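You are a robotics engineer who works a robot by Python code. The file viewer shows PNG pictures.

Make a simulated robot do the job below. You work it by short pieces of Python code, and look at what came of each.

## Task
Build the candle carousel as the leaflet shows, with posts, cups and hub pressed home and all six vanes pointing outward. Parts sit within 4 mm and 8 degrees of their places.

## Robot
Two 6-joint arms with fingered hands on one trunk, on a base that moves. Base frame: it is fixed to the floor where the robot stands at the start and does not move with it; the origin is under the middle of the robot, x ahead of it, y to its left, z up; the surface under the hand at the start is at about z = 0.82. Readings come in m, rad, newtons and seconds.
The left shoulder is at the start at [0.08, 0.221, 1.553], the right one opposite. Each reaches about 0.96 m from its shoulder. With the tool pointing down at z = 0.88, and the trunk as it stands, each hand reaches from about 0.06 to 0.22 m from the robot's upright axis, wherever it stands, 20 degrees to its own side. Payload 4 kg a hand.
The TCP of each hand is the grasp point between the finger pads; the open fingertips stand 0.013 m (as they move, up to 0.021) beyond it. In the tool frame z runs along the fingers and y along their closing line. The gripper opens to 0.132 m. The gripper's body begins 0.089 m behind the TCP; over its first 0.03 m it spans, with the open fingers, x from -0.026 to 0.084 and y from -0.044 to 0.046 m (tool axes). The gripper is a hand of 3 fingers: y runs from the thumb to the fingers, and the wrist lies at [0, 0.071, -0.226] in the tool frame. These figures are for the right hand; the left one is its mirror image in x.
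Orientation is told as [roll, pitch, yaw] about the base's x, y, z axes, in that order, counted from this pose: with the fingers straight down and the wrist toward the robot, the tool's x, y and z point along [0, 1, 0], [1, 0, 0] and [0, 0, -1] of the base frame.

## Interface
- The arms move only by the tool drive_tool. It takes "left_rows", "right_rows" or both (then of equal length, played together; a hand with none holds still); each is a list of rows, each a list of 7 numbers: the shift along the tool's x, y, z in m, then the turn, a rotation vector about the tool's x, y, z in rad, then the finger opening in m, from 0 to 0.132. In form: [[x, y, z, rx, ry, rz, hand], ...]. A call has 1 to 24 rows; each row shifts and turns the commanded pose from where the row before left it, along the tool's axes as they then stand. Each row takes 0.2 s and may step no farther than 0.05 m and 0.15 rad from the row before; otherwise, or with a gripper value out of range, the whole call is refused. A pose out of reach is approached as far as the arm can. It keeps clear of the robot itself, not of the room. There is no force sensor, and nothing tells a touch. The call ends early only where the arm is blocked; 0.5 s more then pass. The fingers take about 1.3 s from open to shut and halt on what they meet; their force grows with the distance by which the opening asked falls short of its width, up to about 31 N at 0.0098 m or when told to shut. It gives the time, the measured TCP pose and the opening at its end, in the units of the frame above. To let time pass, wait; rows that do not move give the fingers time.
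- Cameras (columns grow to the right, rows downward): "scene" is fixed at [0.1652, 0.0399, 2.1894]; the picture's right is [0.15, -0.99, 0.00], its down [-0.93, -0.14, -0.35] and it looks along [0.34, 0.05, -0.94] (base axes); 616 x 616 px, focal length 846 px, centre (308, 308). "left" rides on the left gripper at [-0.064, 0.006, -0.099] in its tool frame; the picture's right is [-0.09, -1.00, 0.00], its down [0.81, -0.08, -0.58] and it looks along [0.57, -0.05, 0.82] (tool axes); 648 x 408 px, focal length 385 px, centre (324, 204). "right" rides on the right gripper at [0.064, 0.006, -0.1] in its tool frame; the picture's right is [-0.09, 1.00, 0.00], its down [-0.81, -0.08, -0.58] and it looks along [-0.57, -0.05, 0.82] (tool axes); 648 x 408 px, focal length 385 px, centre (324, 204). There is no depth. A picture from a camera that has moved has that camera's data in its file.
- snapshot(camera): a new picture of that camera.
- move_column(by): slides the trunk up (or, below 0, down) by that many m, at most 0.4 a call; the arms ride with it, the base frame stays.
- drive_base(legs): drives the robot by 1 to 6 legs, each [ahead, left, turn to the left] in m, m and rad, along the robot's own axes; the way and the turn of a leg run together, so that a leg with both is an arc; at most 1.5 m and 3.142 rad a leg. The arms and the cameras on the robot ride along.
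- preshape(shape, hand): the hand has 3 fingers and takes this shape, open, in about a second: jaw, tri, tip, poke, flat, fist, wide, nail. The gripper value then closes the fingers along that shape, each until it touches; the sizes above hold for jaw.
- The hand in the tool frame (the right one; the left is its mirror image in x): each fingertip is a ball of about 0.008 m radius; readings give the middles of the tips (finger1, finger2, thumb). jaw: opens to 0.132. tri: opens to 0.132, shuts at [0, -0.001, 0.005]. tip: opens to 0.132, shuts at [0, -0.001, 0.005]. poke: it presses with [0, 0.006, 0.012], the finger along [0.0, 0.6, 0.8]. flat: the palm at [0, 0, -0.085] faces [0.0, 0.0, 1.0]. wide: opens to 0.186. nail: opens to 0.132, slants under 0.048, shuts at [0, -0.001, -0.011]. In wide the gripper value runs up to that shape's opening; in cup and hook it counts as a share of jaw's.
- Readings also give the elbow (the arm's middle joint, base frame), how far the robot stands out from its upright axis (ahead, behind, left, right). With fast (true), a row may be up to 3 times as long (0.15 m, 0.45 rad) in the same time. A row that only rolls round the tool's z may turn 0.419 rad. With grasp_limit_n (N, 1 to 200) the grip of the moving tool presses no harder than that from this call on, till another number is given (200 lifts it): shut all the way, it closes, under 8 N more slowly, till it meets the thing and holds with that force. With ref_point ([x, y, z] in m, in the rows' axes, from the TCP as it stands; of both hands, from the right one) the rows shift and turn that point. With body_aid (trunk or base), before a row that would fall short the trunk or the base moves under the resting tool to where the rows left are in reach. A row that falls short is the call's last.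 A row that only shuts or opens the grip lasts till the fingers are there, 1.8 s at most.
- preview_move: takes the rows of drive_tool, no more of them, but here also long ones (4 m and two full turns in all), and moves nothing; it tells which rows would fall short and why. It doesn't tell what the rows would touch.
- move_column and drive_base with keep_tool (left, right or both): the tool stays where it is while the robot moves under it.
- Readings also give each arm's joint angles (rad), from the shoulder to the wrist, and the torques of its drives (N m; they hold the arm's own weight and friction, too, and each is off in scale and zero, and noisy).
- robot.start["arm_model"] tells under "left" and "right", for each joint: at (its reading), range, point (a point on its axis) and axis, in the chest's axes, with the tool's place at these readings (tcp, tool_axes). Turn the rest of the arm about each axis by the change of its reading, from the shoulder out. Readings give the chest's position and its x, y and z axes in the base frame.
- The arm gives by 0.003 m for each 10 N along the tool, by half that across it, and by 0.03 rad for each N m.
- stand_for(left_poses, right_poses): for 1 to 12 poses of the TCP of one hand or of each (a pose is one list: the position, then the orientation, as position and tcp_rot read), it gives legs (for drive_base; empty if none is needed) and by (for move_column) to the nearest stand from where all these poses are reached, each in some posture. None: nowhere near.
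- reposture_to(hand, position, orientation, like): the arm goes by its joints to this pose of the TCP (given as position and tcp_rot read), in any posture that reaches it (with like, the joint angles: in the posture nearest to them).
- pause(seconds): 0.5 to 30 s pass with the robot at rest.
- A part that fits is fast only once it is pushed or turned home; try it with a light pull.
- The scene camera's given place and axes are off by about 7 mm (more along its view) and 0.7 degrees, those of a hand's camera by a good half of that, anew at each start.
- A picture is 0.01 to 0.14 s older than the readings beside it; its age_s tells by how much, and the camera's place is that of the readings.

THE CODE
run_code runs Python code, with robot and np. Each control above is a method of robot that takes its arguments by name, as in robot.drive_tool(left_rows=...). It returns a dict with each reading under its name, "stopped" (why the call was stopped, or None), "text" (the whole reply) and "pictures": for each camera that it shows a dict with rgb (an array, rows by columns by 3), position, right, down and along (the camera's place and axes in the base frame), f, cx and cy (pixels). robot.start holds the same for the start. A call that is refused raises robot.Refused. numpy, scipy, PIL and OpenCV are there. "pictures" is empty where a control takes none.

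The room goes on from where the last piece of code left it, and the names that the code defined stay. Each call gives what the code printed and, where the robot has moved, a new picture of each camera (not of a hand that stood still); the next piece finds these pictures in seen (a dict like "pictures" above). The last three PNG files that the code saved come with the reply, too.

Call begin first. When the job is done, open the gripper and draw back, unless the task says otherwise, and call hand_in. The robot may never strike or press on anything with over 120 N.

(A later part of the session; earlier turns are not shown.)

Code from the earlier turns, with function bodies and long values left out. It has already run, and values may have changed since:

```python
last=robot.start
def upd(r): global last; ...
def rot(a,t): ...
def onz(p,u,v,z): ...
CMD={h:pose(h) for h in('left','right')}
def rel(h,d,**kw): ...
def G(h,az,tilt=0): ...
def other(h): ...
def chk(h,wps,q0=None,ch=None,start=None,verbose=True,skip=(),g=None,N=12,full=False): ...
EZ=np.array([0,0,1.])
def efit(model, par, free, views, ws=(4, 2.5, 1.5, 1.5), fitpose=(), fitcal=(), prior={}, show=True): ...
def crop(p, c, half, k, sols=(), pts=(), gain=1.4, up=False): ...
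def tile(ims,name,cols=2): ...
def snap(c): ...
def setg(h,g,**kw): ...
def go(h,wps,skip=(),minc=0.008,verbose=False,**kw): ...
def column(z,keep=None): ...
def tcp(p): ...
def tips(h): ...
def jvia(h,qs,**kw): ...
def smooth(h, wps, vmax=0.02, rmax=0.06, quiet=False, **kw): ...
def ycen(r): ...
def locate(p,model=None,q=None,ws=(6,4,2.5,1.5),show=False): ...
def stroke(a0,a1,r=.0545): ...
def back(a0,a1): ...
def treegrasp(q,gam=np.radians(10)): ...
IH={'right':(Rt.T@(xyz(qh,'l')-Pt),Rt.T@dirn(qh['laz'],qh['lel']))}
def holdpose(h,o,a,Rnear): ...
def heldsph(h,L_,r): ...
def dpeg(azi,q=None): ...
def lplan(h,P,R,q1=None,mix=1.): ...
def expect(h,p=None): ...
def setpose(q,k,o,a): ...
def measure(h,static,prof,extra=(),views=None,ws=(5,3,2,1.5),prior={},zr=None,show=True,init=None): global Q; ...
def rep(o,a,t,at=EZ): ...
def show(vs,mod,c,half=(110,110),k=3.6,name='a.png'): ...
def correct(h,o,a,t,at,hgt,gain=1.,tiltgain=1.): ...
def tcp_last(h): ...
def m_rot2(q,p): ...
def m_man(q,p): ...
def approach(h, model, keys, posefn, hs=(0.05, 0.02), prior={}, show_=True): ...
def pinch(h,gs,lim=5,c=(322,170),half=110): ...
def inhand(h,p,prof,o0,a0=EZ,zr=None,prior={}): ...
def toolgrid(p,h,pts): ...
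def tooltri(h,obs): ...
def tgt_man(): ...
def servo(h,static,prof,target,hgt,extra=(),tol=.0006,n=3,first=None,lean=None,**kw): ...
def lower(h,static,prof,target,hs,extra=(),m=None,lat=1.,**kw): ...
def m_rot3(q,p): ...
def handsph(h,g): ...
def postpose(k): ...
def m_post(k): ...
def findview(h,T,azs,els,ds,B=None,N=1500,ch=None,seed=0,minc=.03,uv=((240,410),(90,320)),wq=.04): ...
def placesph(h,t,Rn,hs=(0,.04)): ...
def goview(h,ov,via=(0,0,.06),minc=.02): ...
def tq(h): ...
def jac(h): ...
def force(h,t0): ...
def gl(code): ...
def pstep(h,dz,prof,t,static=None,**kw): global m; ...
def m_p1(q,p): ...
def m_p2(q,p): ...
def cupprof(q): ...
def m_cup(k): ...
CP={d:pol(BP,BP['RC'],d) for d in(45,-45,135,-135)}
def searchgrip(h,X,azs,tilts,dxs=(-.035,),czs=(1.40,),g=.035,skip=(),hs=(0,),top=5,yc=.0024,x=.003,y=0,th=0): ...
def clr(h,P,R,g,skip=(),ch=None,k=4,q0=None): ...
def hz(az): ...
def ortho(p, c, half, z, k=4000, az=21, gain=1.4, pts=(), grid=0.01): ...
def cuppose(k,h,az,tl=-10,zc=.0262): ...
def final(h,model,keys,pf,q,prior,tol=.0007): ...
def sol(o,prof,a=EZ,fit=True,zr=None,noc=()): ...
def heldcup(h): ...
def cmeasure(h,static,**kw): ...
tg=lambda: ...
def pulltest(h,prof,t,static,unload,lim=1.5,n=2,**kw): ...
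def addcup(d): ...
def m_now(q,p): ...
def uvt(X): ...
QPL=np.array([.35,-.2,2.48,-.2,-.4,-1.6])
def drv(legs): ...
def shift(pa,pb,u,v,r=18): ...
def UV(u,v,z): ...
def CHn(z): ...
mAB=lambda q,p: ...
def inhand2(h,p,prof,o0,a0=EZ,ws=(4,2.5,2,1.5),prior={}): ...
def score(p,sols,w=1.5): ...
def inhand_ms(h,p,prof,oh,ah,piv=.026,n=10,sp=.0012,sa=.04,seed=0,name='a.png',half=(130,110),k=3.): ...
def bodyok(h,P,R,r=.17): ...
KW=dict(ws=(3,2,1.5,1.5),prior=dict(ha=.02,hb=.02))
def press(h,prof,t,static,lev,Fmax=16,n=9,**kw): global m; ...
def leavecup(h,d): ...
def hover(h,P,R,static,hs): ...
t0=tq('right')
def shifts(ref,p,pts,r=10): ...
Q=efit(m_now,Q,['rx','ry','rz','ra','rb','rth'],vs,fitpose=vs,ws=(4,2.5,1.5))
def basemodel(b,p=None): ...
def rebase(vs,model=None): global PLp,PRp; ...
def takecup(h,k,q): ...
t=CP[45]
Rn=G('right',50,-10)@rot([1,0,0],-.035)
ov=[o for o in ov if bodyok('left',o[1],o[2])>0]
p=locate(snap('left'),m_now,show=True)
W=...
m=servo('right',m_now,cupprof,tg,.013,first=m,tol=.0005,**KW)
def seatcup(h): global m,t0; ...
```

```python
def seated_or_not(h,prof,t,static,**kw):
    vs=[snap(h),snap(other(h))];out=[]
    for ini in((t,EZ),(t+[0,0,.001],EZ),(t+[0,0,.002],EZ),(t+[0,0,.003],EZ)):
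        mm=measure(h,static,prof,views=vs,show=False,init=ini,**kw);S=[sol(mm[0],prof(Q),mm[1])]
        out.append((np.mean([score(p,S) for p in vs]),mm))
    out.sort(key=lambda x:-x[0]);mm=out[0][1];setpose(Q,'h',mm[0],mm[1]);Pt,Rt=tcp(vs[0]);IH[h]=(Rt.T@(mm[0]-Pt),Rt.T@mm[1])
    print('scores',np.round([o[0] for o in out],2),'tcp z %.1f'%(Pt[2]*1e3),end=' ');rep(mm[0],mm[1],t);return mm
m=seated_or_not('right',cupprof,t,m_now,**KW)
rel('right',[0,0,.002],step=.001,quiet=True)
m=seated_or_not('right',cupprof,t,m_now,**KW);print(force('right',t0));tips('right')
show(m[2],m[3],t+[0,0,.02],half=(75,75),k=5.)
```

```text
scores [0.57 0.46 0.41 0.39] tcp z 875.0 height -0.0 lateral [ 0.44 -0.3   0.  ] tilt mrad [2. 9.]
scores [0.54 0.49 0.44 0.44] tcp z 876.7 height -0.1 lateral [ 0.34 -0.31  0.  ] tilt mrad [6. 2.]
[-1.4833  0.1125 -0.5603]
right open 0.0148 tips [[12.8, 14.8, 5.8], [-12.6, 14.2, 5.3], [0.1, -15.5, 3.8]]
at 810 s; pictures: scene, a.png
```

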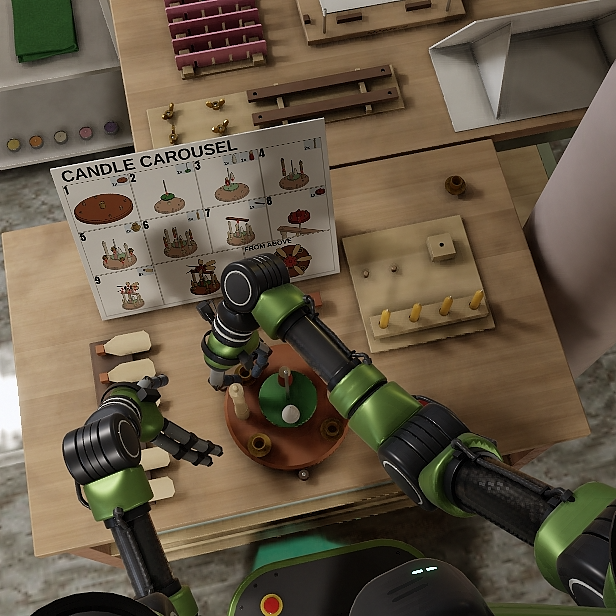

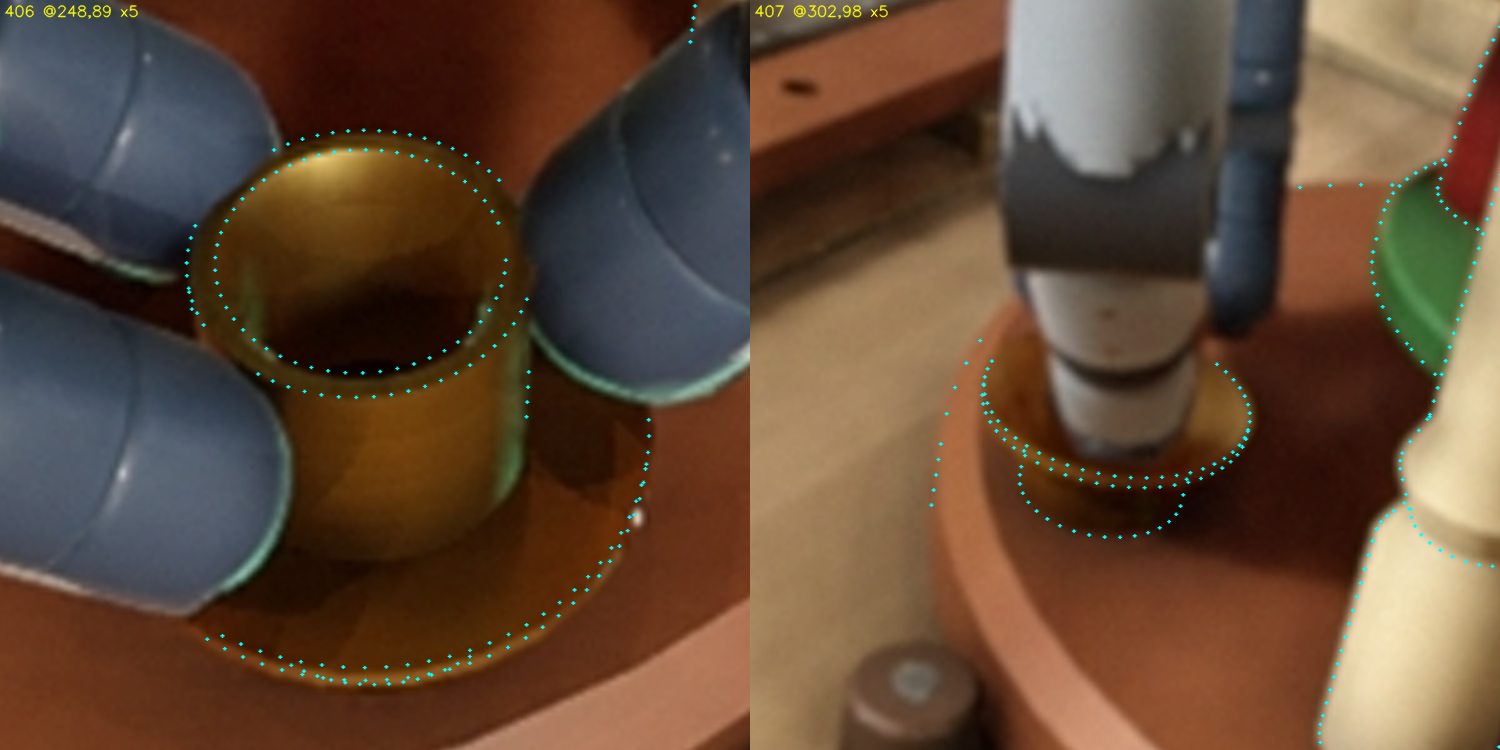

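```python
leavecup('right',45)
W=[(UV(.60,-.0,.96),G('right',50,-10)),(UV(.615,-.06,.975),G('right',45,-10)),(UV(.62,-.16,.985),G('right',22,-10)),(UV(.64,-.28,.99),G('right',-10,-10)),(UV(.74,-.37,.98),G('right',-42,-10))]
go('right',W,verbose=True,minc=.018,step=.025,rstep=.09)
P,R=CMD['left'];go('left',[(P+[-.005,.03,.05],R)],minc=.02)
W=jvia('left',[QPL]);print(chk('left',W,verbose=False,full=True,N=1));go('left',W,minc=.03,step=.04,rstep=.12)
column(1.25,'right')
Q['cCx']-=.004;Q['cCy']-=.002
pf=cuppose('cC','right',-56,zc=.0265);Pg,Rg=pf(Q)
go('right',[(Pg+[0,0,.08],Rg)],minc=.03,step=.02,verbose=True)
p=snap('right');tile([crop(p,(324,204),(324,204),1.25,m_cup('cC')(Q,p))],'b.png',1)
```

```text
wp [0.5274 0.2014 0.8959] q [-0.51  0.47  1.1   0.68 -1.67  1.65] margin 0.34 min 0.34 jump 0.03 clear (0.005, 'cupf45')
wp [0.5356 0.2196 0.9359] q [-0.51  0.52  1.12  0.69 -1.73  1.71] margin 0.28 min 0.28 jump 0.03 clear (0.015, 'cup45')
right t 813.8 P [0.5365 0.2205 0.9372] err mm [0.9 0.9 1.3] mrad [-3.  2. -3.] open 0.0342 q [-0.52  0.51  1.16  0.69 -1.74  1.73] cz 1.4777
n [908, 1392] med [0.32, 0.43]
hx=528.61(0.11) hy=200.07(0.12) hz=843.28(0.10) ha=1.10(4.05) hb=5.43(4.29)
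height -0.1 lateral [ 0.47 -0.31  0.  ] tilt mrad [1. 5.]
wp [0.5601 0.215  0.96  ] q [-0.47  0.59  1.07  0.71 -1.8   1.71] margin 0.21 min 0.21 jump 0.04 clear (0.043, 'man')
wp [0.5957 0.1644 0.975 ] q [-0.36  0.54  1.2   0.73 -1.87  1.75] margin 0.13 min 0.13 jump 0.04 clear (0.053, 'man')
wp [0.6362 0.0728 0.985 ] q [-0.15  0.4   1.45  0.74 -1.83  1.98] margin 0.18 min 0.13 jump 0.04 clear (0.058, 'man')
wp [ 0.6978 -0.032   0.99  ] q [ 0.11  0.33  1.57  0.7  -1.68  2.23] margin 0.33 min 0.13 jump 0.04 clear (0.058, 'candle0')
wp [ 0.8234 -0.0802  0.98  ] q [ 0.23  0.52  1.24  0.56 -1.32  2.49] margin 0.52 min 0.13 jump 0.04 clear (0.062, 'candle1')
right t 819.7 P [ 0.8249 -0.0808  0.98  ] err mm [ 1.5 -0.6  0. ] mrad [ 4.  2. -4.] open 0.0342 q [ 0.24  0.51  1.27  0.56 -1.33  2.49] cz 1.476
left t 820.6 P [0.4202 0.2956 0.9982] err mm [-2.1 -3.7 -2.7] mrad [-0. -7.  2.] open 0.1315 q [ 0.29 -0.22  2.2   0.32 -1.38 -2.78] cz 1.476
(0.08563189116978487, (0.072, 'postL'), np.float64(0.09821322752465189))
left t 825.7 P [0.4856 0.4278 1.3447] err mm [-3.6 -2.1 -2.8] mrad [-0. -0. -1.] open 0.1315 q [ 0.36 -0.23  2.5  -0.17 -0.38 -1.62] cz 1.476
left t 829.5 P [0.485  0.4268 1.1209] err mm [-4.2 -3.1 -4.1] mrad [3. 0. 1.] open 0.1315 q [ 0.36 -0.23  2.49 -0.18 -0.38 -1.61] cz 1.2535
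right t 829.5 P [ 0.825 -0.081  0.981] err mm [ 1.6 -0.8  1. ] mrad [ 6.  1. -4.] open 0.0342 q [ 0.23  0.74  1.57  0.56 -1.78  2.78] cz 1.2535
wp [ 0.943  -0.1104  0.93  ] q [ 0.28  0.98  0.92  0.44 -1.38  2.73] margin 0.27 min 0.24 jump 0.07 clear (0.042, 'pillar')
right t 831.6 P [ 0.9433 -0.1106  0.9328] err mm [ 0.3 -0.2  2.8] mrad [-2. -0. -4.] open 0.0342 q [ 0.28  0.96  0.98  0.44 -1.41  2.74] cz 1.2535
at 832 s; pictures: scene, right, left, a.png, b.png
```

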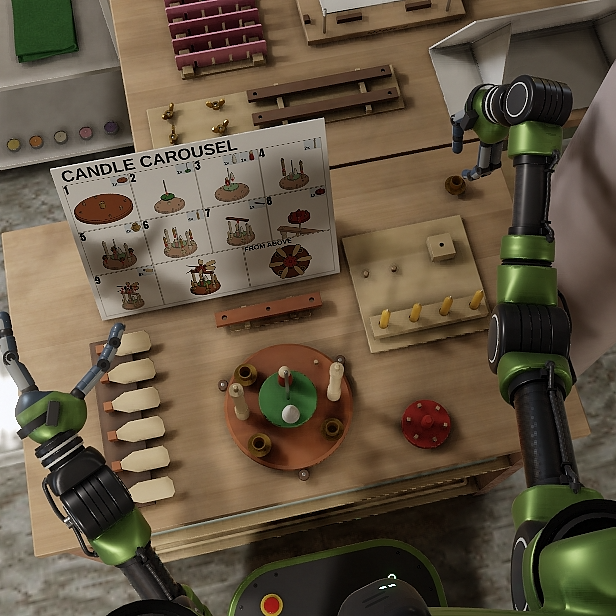

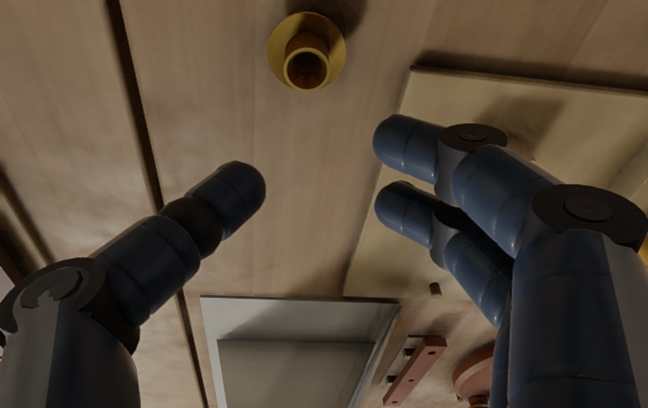

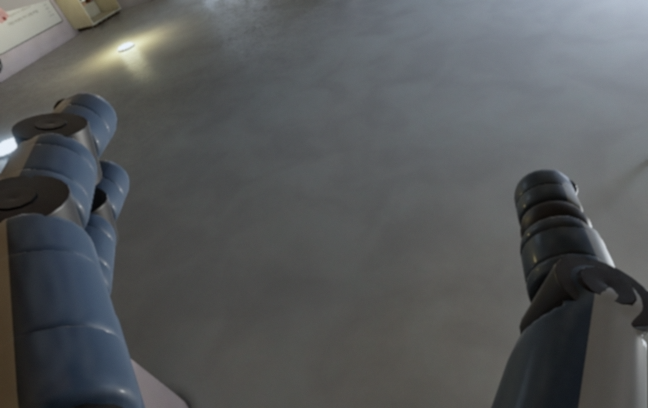

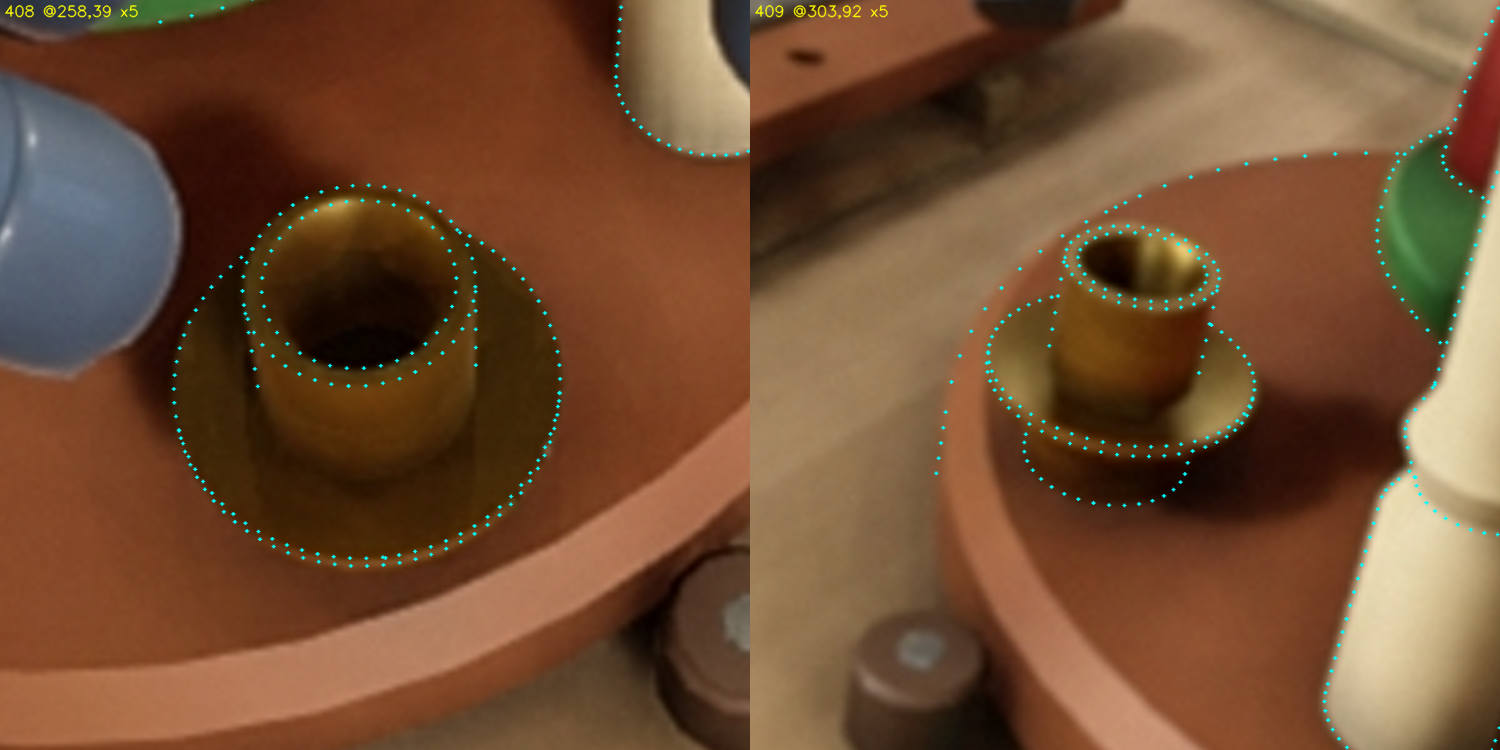

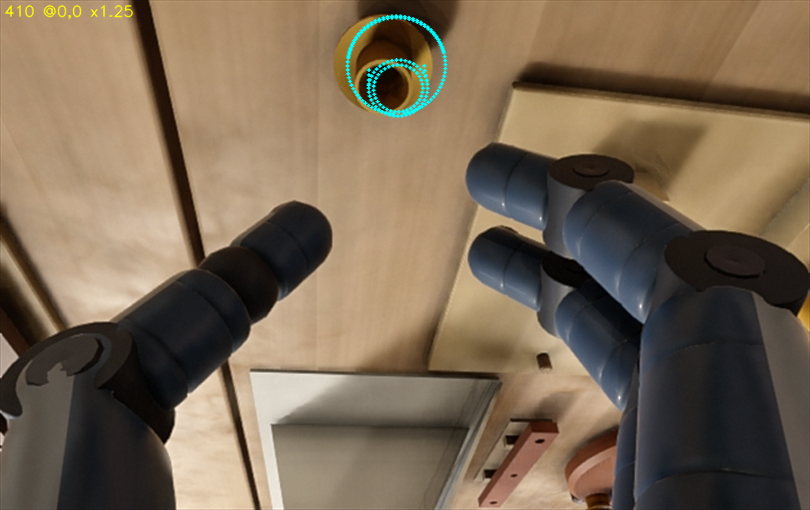

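```python
X=onz(p,306,69,.852);print(X);Q['cCx'],Q['cCy']=X[:2];Q['cCz']=.82
Q=efit(m_cup('cC'),Q,['cCx','cCy','cCz'],[p],ws=(4,2.5,1.5),prior=dict(cCz=.002))
Pg,Rg,q,p=approach('right',m_cup('cC'),['cCx','cCy','cCz'],pf,hs=(.055,.03),prior=dict(cCx=.004,cCy=.004,cCz=.003))
q,p=final('right',m_cup('cC'),['cCx','cCy','cCz'],pf,q,dict(cCx=.003,cCy=.003,cCz=.002))
assert score(p,m_cup('cC')(q,p))>.5
qq=takecup('right','cC',q)
assert qq['hz']>.83
P,R=CMD['right'];go('right',[(P+[0,0,.08],R),(UV(.73,-.37,.985),G('right',-35,-10))],minc=.01,step=.015,verbose=True)
column(1.45,'right')
t=CP[-45]
for az in(-10,-5,0,5,10):
    Rn=G('right',az,-10)@rot([1,0,0],-.035);print(az,[clr('right',*holdpose('right',t+[0,0,hh],EZ,Rn),.035,('base','peg-45'),k=3) for hh in(0,.04)])
```

```text
[ 0.9457 -0.1099  0.852 ]
n [228] med [0.23]
cCx=945.14(0.07) cCy=-109.40(0.12) cCz=819.78(0.31)
n [232] med [0.27]
cCx=944.47(0.08) cCy=-109.72(0.11) cCz=819.83(0.26)
off [-0.9834  1.0422 -0.0092]
n [250] med [0.25]
cCx=945.44(0.07) cCy=-108.43(0.10) cCz=819.61(0.19)
off [-3.4741 -0.2393  0.1018]
to go [ -1.5   0.  -30.1]
to go [ 1.4 -0.4 -0. ]
to go [-0.3  0.5 -0.1]
right open 0.0276 tips [[11.9, 20.6, 5.3], [-11.9, 21.5, 4.5], [-0.7, -21.9, 3.7]]
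right open 0.0221 tips [[12.1, 18.5, 5.3], [-11.5, 18.0, 5.2], [0.1, -18.9, 4.5]]
right open 0.0159 tips [[12.4, 17.0, 5.7], [-12.7, 17.3, 5.0], [0.2, -18.7, 4.8]]
right open 0.0141 tips [[11.3, 13.7, 4.6], [-11.8, 14.4, 5.2], [-0.8, -14.6, 4.6]]
right open 0.0141 tips [[11.3, 13.7, 4.6], [-11.8, 14.4, 5.2], [-0.8, -14.6, 4.6]]
right open 0.0127 tips [[11.3, 13.7, 4.6], [-11.8, 14.4, 5.2], [-0.3, -13.6, 3.1]]
right t 847.6 P [ 0.9498 -0.1082  0.8682] err mm [3.7 0.1 2.5] mrad [-2. -5. -4.] open 0.0127 q [ 0.28  0.94  0.83  0.45 -1.25  2.67] cz 1.2535
scores [0.73 0.73 0.65 0.48 0.44 0.36 0.36 0.32 0.32 0.26] in hand [ 3.3642  1.2422 30.6146] [-0.1262  0.0527 -0.9906]
wp [ 0.9461 -0.1083  0.9457] q [ 0.28  1.01  0.91  0.44 -1.4   2.74] margin 0.26 min 0.26 jump 0.03 clear (0.023, 'table')
wp [ 0.8141 -0.0838  0.985 ] q [ 0.24  0.75  1.55  0.62 -1.83  2.69] margin 0.18 min 0.18 jump 0.07 clear (0.045, 'pillar')
right t 851.2 P [ 0.8155 -0.0839  0.9868] err mm [ 1.4 -0.1  1.8] mrad [-2.  2. -1.] open 0.0133 q [ 0.24  0.75  1.58  0.63 -1.85  2.7 ] cz 1.2535
left t 854.7 P [0.4855 0.426  1.3159] err mm [-3.7 -3.9 -3.4] mrad [ 1. -1. -2.] open 0.1315 q [ 0.36 -0.23  2.5  -0.18 -0.38 -1.62] cz 1.4478
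right t 854.7 P [ 0.8153 -0.0851  0.9855] err mm [ 1.2 -1.3  0.5] mrad [-1. -3. -0.] open 0.0133 q [ 0.24  0.52  1.35  0.61 -1.48  2.44] cz 1.4478
-10 [(array([-0.29,  0.14,  1.6 ,  0.51, -1.33,  2.43]), 0.57, [('postR', 13), ('rotor', 19), ('table', 25)]), (array([-0.29,  0.15,  1.7 ,  0.5 , -1.43,  2.48]), 0.52, [('postR', 13), ('rotor', 23), ('postRpin', 27)])]
-5 [(array([-0.29,  0.15,  1.58,  0.55, -1.37,  2.35]), 0.64, [('postR', 15), ('rotor', 19), ('table', 25)]), (array([-0.29,  0.16,  1.68,  0.54, -1.47,  2.41]), 0.54, [('postR', 15), ('rotor', 23), ('man', 28)])]
0 [(array([-0.29,  0.16,  1.56,  0.58, -1.41,  2.27]), 0.59, [('postR', 18), ('rotor', 19), ('man', 25)]), (array([-0.29,  0.18,  1.67,  0.57, -1.51,  2.33]), 0.5, [('postR', 18), ('rotor', 24), ('man', 25)])]
5 [(array([-0.28,  0.18,  1.54,  0.6 , -1.46,  2.19]), 0.55, [('rotor', 17), ('postR', 21), ('man', 21)]), (array([-0.28,  0.19,  1.65,  0.6 , -1.55,  2.26]), 0.45, [('postR', 21), ('man', 21), ('rotor', 23)])]
10 [(array([-0.28,  0.19,  1.53,  0.62, -1.5 ,  2.12]), 0.5, [('rotor', 13), ('man', 17), ('postR', 23)]), (array([-0.28,  0.2 ,  1.63,  0.62, -1.6 ,  2.18]), 0.41, [('man', 17), ('postR', 23), ('rotor', 23)])]
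at 855 s; pictures: scene, right, left, a.png
```

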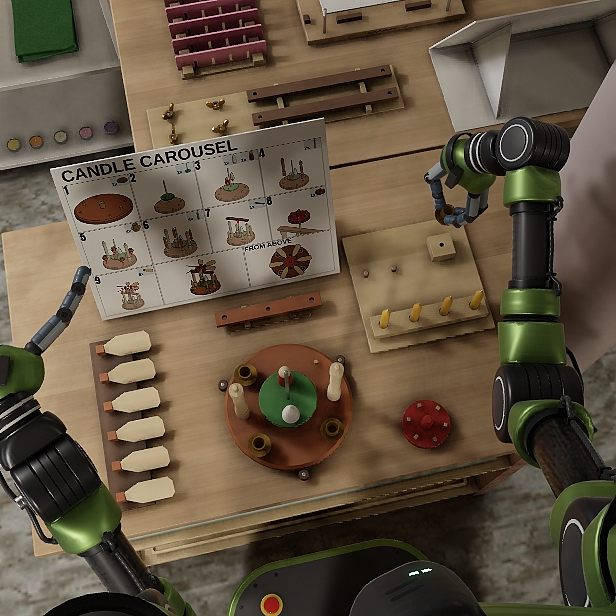

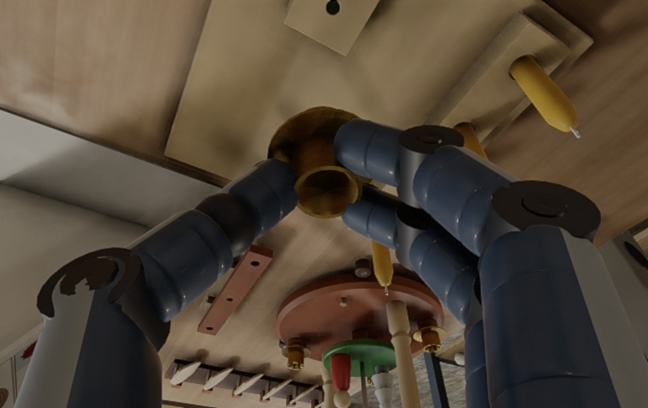

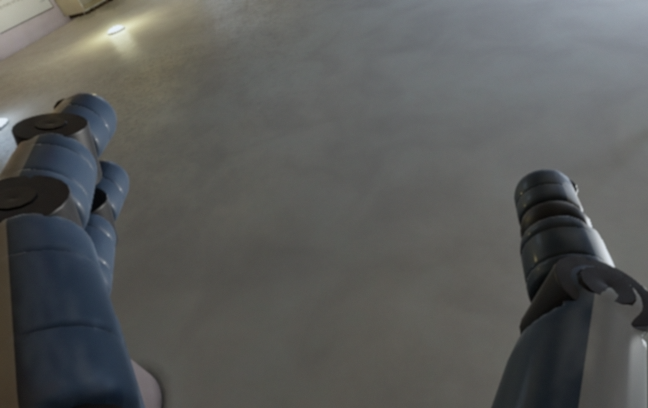

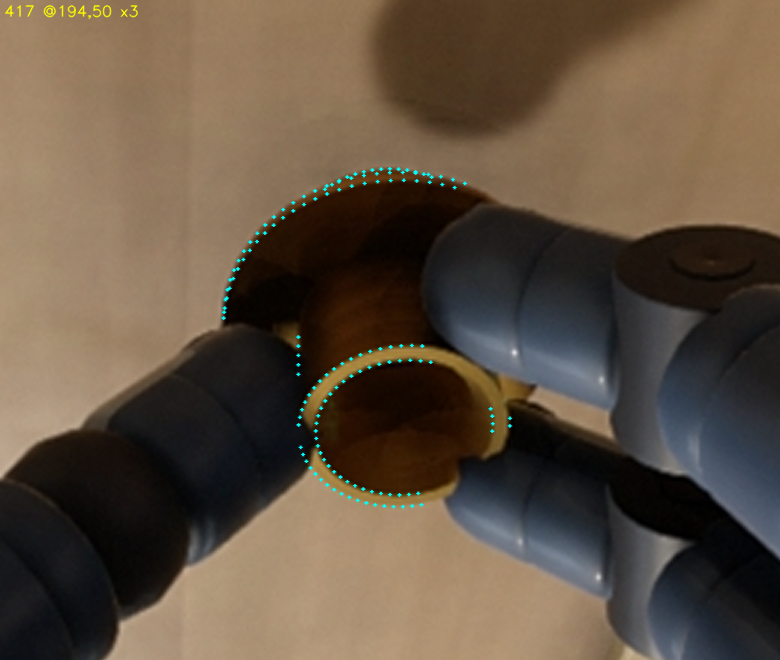

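```python
Rn=G('right',3,-10)@rot([1,0,0],-.035)
ov=findview('left',t+[0,0,.008],(-105,-68),(15,40),(.2,.30),B=placesph('right',t,Rn),N=3500,minc=.028,uv=((230,420),(50,300)),wq=.01)
goview('left',ov,minc=.028)
p=locate(snap('left'),m_now,show=True);tile([crop(p,(324,204),(324,204),1.25,m_now(Q,p))],'b.png',1)
W=[holdpose('right',x,EZ,G('right',az,-10)) for x,az in[(UV(.62,-.26,.965),-5),(UV(.59,-.17,.94),3)]]+[holdpose('right',t+hz(-10)*.012+[0,0,.06],EZ,Rn)]
go('right',W,verbose=True,minc=.02,step=.02,rstep=.08)
smooth('right',[holdpose('right',t+[0,0,.028],EZ,Rn)],vmax=.01)
m=measure('right',m_now,cupprof,**KW);print(IH['right'])
m=servo('right',m_now,cupprof,tg,.013,first=m,tol=.0005,**KW);print(IH['right'])
show(m[2],m[3],t+[0,0,.02],half=(75,75),k=5.)
```

```text
-0.0 [0.6017 0.2247 0.9494] [-0.01  0.15  1.68  0.92 -1.27  2.19] (0.052, 'cup45') (-101, 40, 0.29, 323, 229)
-0.01 [0.56   0.2402 0.9296] [ 0.14  0.19  1.5   1.15 -1.47  2.18] (0.049, 'other') (-94, 28, 0.29, 381, 160)
-0.01 [0.5798 0.2439 0.9263] [ 0.03  0.21  1.57  0.8  -1.33  2.54] (0.05, 'postL') (-96, 30, 0.29, 343, 218)
view (-101, 40, 0.29, 323, 229) (0.11115708044411798, (0.052, 'cup45'), np.float64(0.13294157489872632))
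left t 874.0 P [0.5993 0.2213 0.9466] err mm [-2.4 -3.4 -2.8] mrad [ 0. -2.  1.] open 0.1315 q [-0.01  0.12  1.71  0.92 -1.27  2.19] cz 1.4476
n [784] med [0.47]
wp [ 0.6728 -0.0177  0.9957] q [ 0.03  0.31  1.73  0.65 -1.79  2.27] margin 0.22 min 0.22 jump 0.04 clear (0.05, 'candle0')
wp [0.6121 0.0556 0.9707] q [-0.17  0.25  1.73  0.62 -1.71  2.28] margin 0.29 min 0.22 jump 0.04 clear (0.042, 'candle0')
wp [0.5828 0.0902 0.9341] q [-0.27  0.21  1.68  0.59 -1.58  2.3 ] margin 0.42 min 0.22 jump 0.04 clear (0.032, 'postR')
right t 877.6 P [0.5829 0.0893 0.9353] err mm [ 0.1 -0.9  1.2] mrad [-3.  3. -5.] open 0.0133 q [-0.27  0.21  1.69  0.59 -1.59  2.31] cz 1.4477
right t 879.3 P [0.5718 0.0925 0.9019] err mm [ 0.8  0.2 -0.2] mrad [-0.  2. -7.] open 0.0133 q [-0.29  0.17  1.65  0.58 -1.51  2.28] cz 1.4477
n [912, 850] med [0.31, 0.46]
hx=569.56(0.10) hy=89.18(0.14) hz=871.97(0.11) ha=21.61(2.82) hb=9.76(4.57)
(array([0.0029, 0.0011, 0.0305]), array([-0.1065,  0.0435, -0.9934]))
height 28.6 lateral [-1.05 -0.26  0.  ] tilt mrad [22. 10.]
height 13.6 lateral [0.56 0.1  0.  ] tilt mrad [4. 2.]
height 13.6 lateral [-0.28 -0.31  0.  ] tilt mrad [ 2. -0.]
(array([0.0027, 0.001 , 0.0304]), array([-0.1   ,  0.0471, -0.9939]))
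at 881 s; pictures: scene, right, left, b.png, a.png
```

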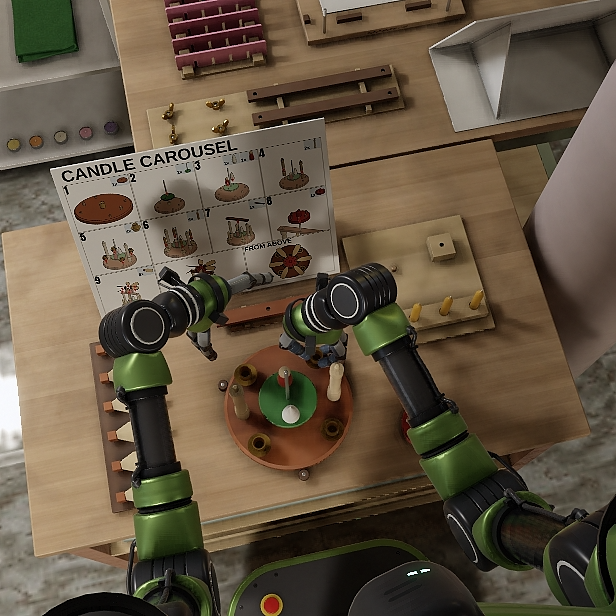

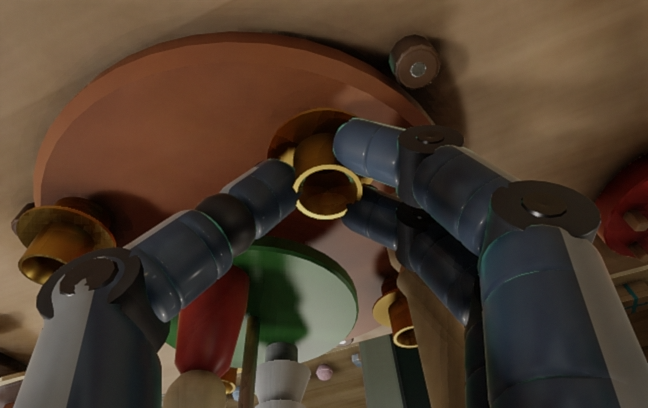

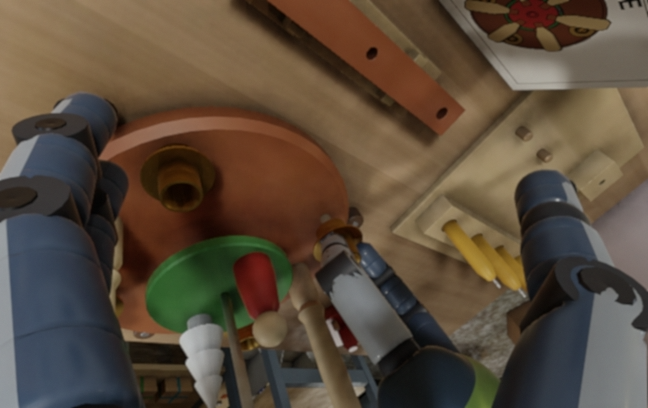

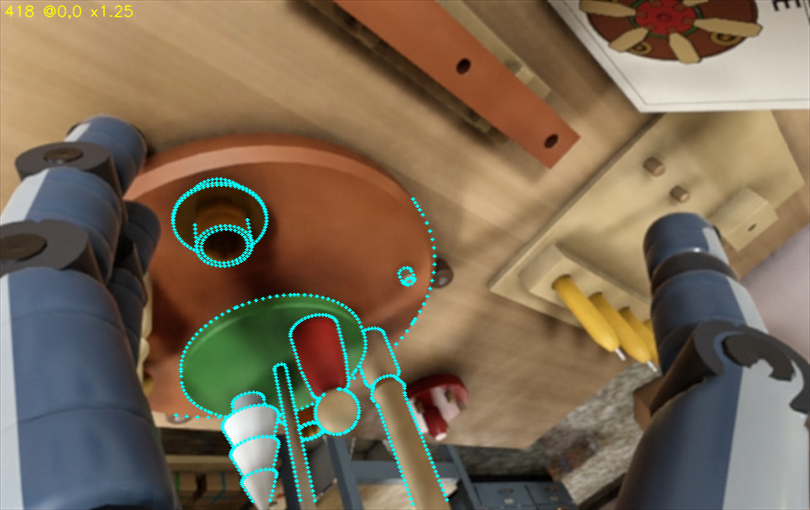

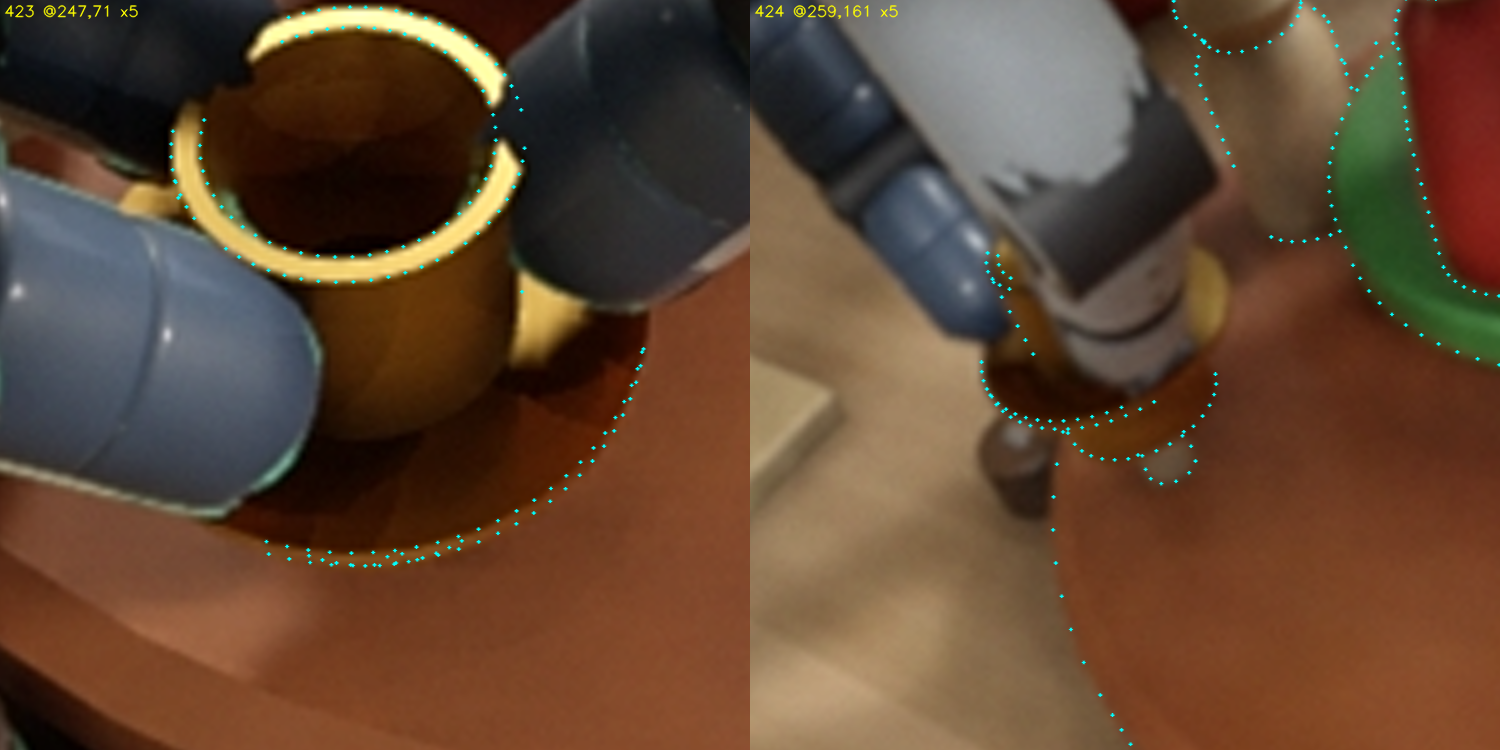

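```python
def pulltest(h,prof,t,static,unload,lim=1.2,n=3,**kw):
    global m
    rel(h,[0,0,unload],step=.003,quiet=True)
    setg(h,0.0,grasp_limit_n=lim);upd(robot.pause(seconds=.5));tips(h)
    for i in range(n):
        rel(h,[0,0,.002],step=.002,quiet=True);m=seated_or_not(h,prof,t,static,**kw)
ok=seatcup('right')
show(m[2],m[3],t+[0,0,.02],half=(75,75),k=5.)
```

```text
height 8.0 lateral [ 0.1  -0.02  0.  ] tilt mrad [ 2. -0.]
   in hand [ 2.8087  1.0423 30.4334] [-0.1019  0.0465 -0.9937] rotor [ -0.2  -4.8 197.7]
height 6.4 lateral [-0.09  0.16  0.  ] tilt mrad [1. 5.]
   in hand [ 2.7308  1.1817 30.5226] [-0.1003  0.0417 -0.9941] rotor [ -0.2  -4.8 197.7]
height 2.5 lateral [ 0.01 -0.04  0.  ] tilt mrad [ 1. -1.]
   in hand [ 2.8565  1.0534 30.4474] [-0.1033  0.0465 -0.9936] rotor [ -0.2  -4.8 197.7]
height 1.2 lateral [-0.2   0.12  0.  ] tilt mrad [-8. 17.]
  cmd z 873.9 tcp z 874.9 in hand [ 2.9  1.2 30.3] F [0.3 0.5 0.2]
height 0.1 lateral [-0.33  0.11  0.  ] tilt mrad [-4. 21.]
  cmd z 871.9 tcp z 873.5 in hand [ 2.8  1.4 30. ] F [ 0.   1.8 -3.2]
height -0.0 lateral [-0.23 -0.25  0.  ] tilt mrad [-2.  4.]
  cmd z 869.9 tcp z 872.9 in hand [ 2.7  1.3 29.5] F [ 0.3 -0.9 -5.8]
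height -0.0 lateral [-0.27 -0.24  0.  ] tilt mrad [0. 4.]
  cmd z 867.9 tcp z 872.5 in hand [ 2.6  1.4 29.1] F [ 0.5  0.8 -7.6]
height -0.0 lateral [-0.21 -0.17  0.  ] tilt mrad [1. 5.]
  cmd z 865.9 tcp z 872.1 in hand [ 2.5  1.7 28.7] F [  1.5   1.8 -13.2]
height -0.1 lateral [-0.31 -0.21  0.  ] tilt mrad [3. 3.]
  cmd z 863.9 tcp z 871.7 in hand [ 2.4  2.1 28.5] F [  3.3   3.6 -19.8]
pull
right open 0.0129 tips [[12.4, 13.8, 4.9], [-12.4, 13.9, 4.9], [-0.2, -13.6, 4.8]]
scores [0.75 0.74 0.41 0.41] tcp z 873.2 height 0.0 lateral [-0.26 -0.31  0.  ] tilt mrad [2. 4.]
scores [0.74 0.74 0.41 0.41] tcp z 873.8 height 0.0 lateral [-0.2 -0.3  0. ] tilt mrad [0. 5.]
scores [0.73 0.73 0.44 0.42] tcp z 874.3 height 0.0 lateral [-0.17 -0.14  0.  ] tilt mrad [2. 1.]
scores [0.69 0.68 0.4  0.4 ] tcp z 877.0 height -0.0 lateral [-0.07 -0.22  0.  ] tilt mrad [-5.  3.]
at 892 s; pictures: scene, right, a.png
```

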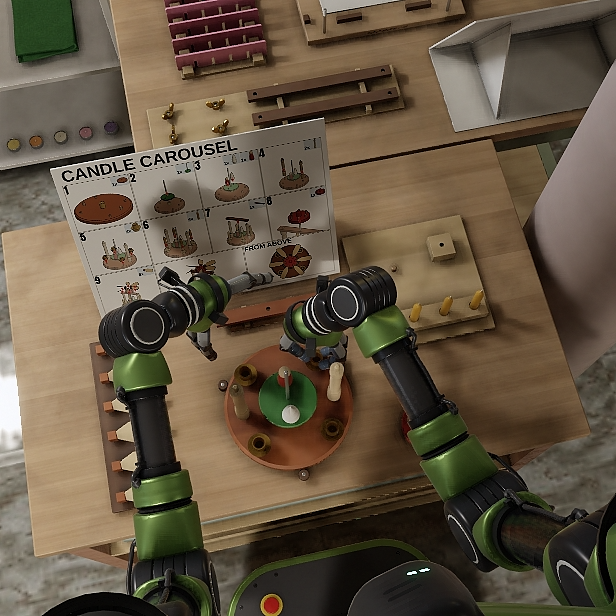

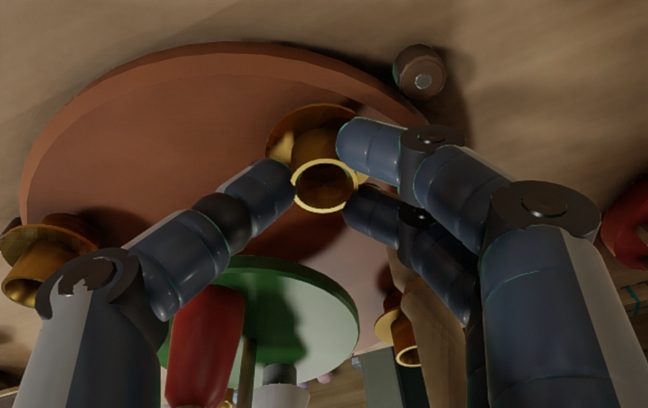

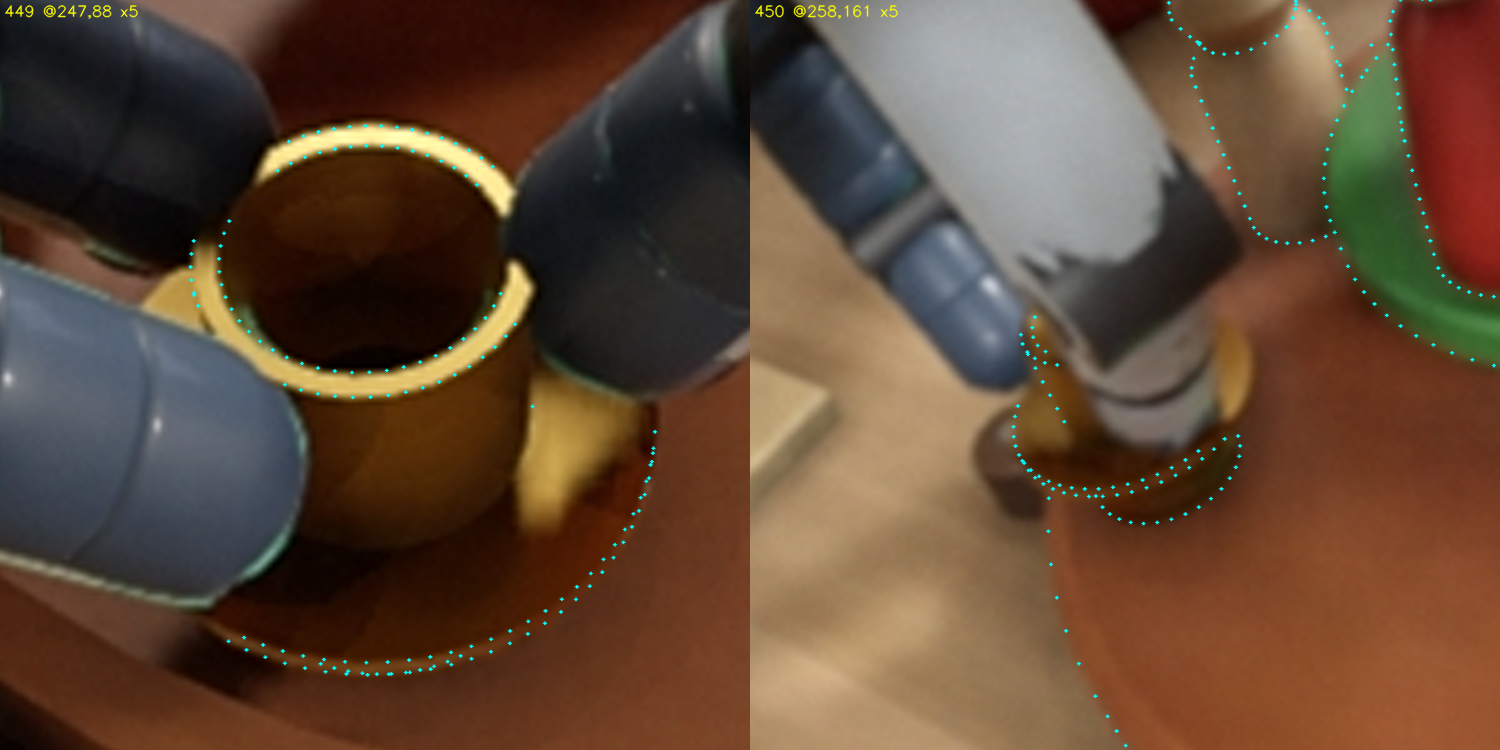

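```python
leavecup('right',-45)
print(ycen(.0068),Q['cr'],Q['kz'])
kw=dict(x=last['chest position'][0],y=last['chest position'][1],th=last['robot x, y, heading'][2])
for i in range(4):
    o=searchgrip('right',[Q['k%dx'%i],Q['k%dy'%i],.886],range(-180,180,10),(0,),czs=(1.45,1.52),skip=('candle%d'%i,),hs=(0,.06),top=0,g=.03,yc=.003,**kw)
    for cz in(1.45,1.52): print(i,cz,sorted((a[2],round(a[7][0]*1e3)) for a in o if a[1]==cz and a[5][4]<0 and a[6]>.15 and a[7][0]>.010))
for d in CP:
    o=searchgrip('right',CP[d]+[0,0,.016+.062],range(-180,180,10),(0,),czs=(1.45,1.52),skip=('base','peg'),hs=(0,.03),top=0,g=.03,yc=.003,**kw)
    for cz in(1.45,1.52): print(d,cz,sorted((a[2],round(a[7][0]*1e3)) for a in o if a[1]==cz and a[5][4]<0 and a[6]>.15 and a[7][0]>.010))
```

```text
wp [0.5713 0.0918 0.8969] q [-0.29  0.16  1.63  0.58 -1.48  2.25] margin 0.53 min 0.53 jump 0.02 clear (0.006, 'cup-45')
wp [0.5895 0.0837 0.9369] q [-0.25  0.21  1.69  0.59 -1.59  2.27] margin 0.42 min 0.42 jump 0.02 clear (0.015, 'cup-45')
right t 895.3 P [0.5905 0.0823 0.9379] err mm [ 1.  -1.4  1. ] mrad [-4. -3. -0.] open 0.0324 q [-0.25  0.2   1.72  0.59 -1.6   2.28] cz 1.4482
n [1054, 928] med [0.33, 0.46]
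hx=570.57(0.12) hy=89.32(0.10) hz=843.35(0.11) ha=-0.05(4.07) hb=3.20(3.53)
height -0.0 lateral [-0.03 -0.12  0.  ] tilt mrad [-0.  3.]
0.003657670780786755 0.006829906867982811 0.824
0 1.45 [(-120, 15), (-110, 22), (-100, 29), (-90, 34), (-80, 34), (-40, 17), (-30, 11)]
0 1.52 [(-120, 15), (-110, 22), (-100, 29), (-90, 34), (-80, 34), (-40, 17), (-30, 11)]
1 1.45 [(-100, 15), (-90, 21), (-50, 22), (-40, 16), (-30, 11)]
1 1.52 [(-100, 15), (-90, 21), (-50, 22), (-40, 16), (-30, 11)]
2 1.45 [(-100, 15), (-50, 22), (-40, 17), (-30, 11)]
2 1.52 [(-100, 15), (-90, 21), (-60, 26), (-50, 22), (-40, 17), (-30, 11)]
3 1.45 [(-100, 15), (-60, 33), (-50, 35), (-40, 30), (-30, 23), (-20, 16)]
3 1.52 [(-100, 15), (-60, 33), (-50, 35), (-40, 30), (-30, 23), (-20, 16)]
45 1.45 [(-10, 13), (0, 14), (10, 12), (20, 11), (30, 13), (40, 15), (50, 19)]
45 1.52 [(-10, 13), (0, 14), (10, 12), (20, 11), (30, 13), (40, 15), (50, 19), (60, 11)]
-45 1.45 [(0, 14), (10, 15)]
-45 1.52 [(0, 14), (10, 15)]
135 1.45 [(-90, 12)]
135 1.52 [(-90, 12)]
-135 1.45 []
-135 1.52 [(-120, 11)]
at 895 s; pictures: scene, right, a.png
```

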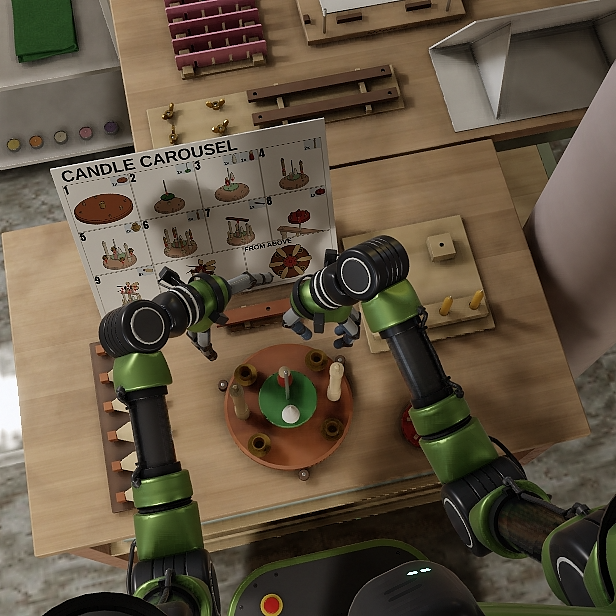

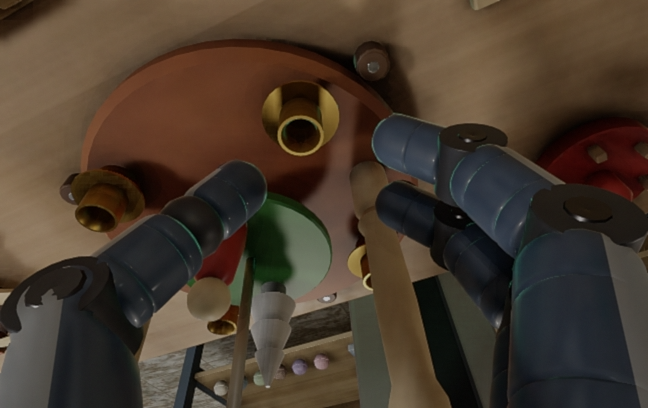

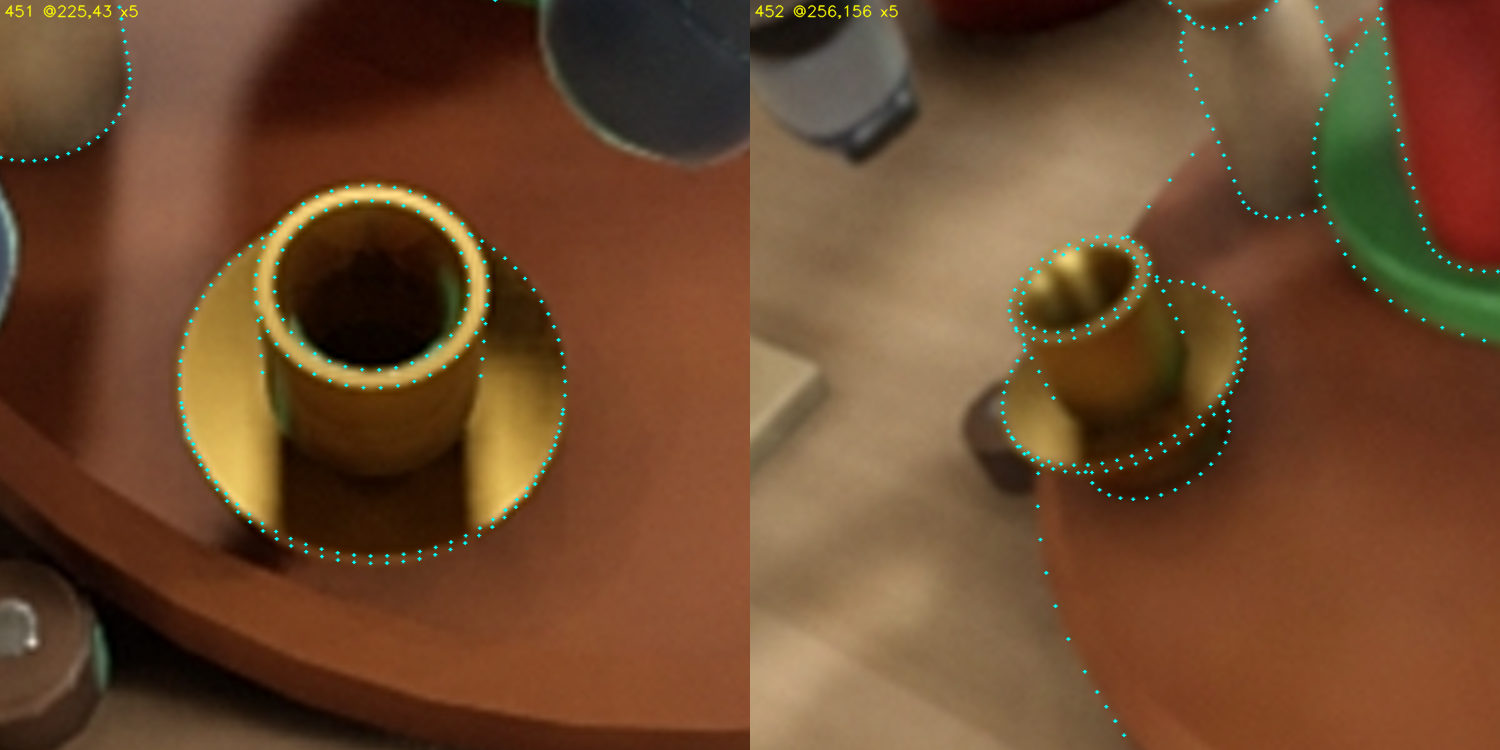

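```python
for i in range(4):
    o=searchgrip('right',[Q['k%dx'%i],Q['k%dy'%i],.886],range(-180,180,10),(-8,),czs=(1.5,),skip=('candle%d'%i,),hs=(0,.06),top=0,g=.026,yc=.003,**kw)
    print(i,sorted((a[2],round(a[7][0]*1e3)) for a in o if a[5][4]<0 and a[6]>.15 and a[7][0]>.012))
for d in CP:
    o=searchgrip('right',CP[d]+[0,0,.016+.062],range(-180,180,10),(-8,),czs=(1.5,1.57),skip=('base','peg'),hs=(0,.03),top=0,g=.026,yc=.003,**kw)
    for cz in(1.5,1.57): print(d,cz,sorted((a[2],round(a[7][0]*1e3),float(a[6])) for a in o if a[1]==cz and a[5][4]<0 and a[6]>.08 and a[7][0]>.012))
```

```text
0 [(-110, 19), (-100, 26), (-90, 33), (-80, 33)]
1 [(-110, 14), (-100, 18), (-90, 22), (-50, 18)]
2 [(-110, 13), (-100, 18), (-60, 24), (-50, 18)]
3 [(-110, 14), (-100, 18), (-60, 32), (-50, 34), (-40, 30), (-30, 25), (-20, 19)]
45 1.5 [(-10, 15, 0.34), (0, 15, 0.52), (10, 14, 0.6), (20, 14, 0.52), (30, 16, 0.43), (40, 19, 0.34), (50, 23, 0.25), (60, 16, 0.16)]
45 1.57 [(-10, 15, 0.44), (0, 15, 0.63), (10, 14, 0.77), (20, 14, 0.68), (30, 16, 0.59), (40, 19, 0.5), (50, 23, 0.42), (60, 16, 0.34)]
-45 1.5 [(-10, 15, 0.54), (0, 19, 0.52), (10, 18, 0.43)]
-45 1.57 [(-10, 15, 0.65), (0, 19, 0.69), (10, 18, 0.59)]
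135 1.5 [(-90, 13, 0.5)]
135 1.57 [(-90, 13, 0.66)]
-135 1.5 [(-130, 19, 0.18), (-120, 16, 0.29)]
-135 1.57 [(-140, 15, 0.22), (-130, 19, 0.34), (-120, 16, 0.45)]
at 895 s; pictures: none, as the robot has not moved
```

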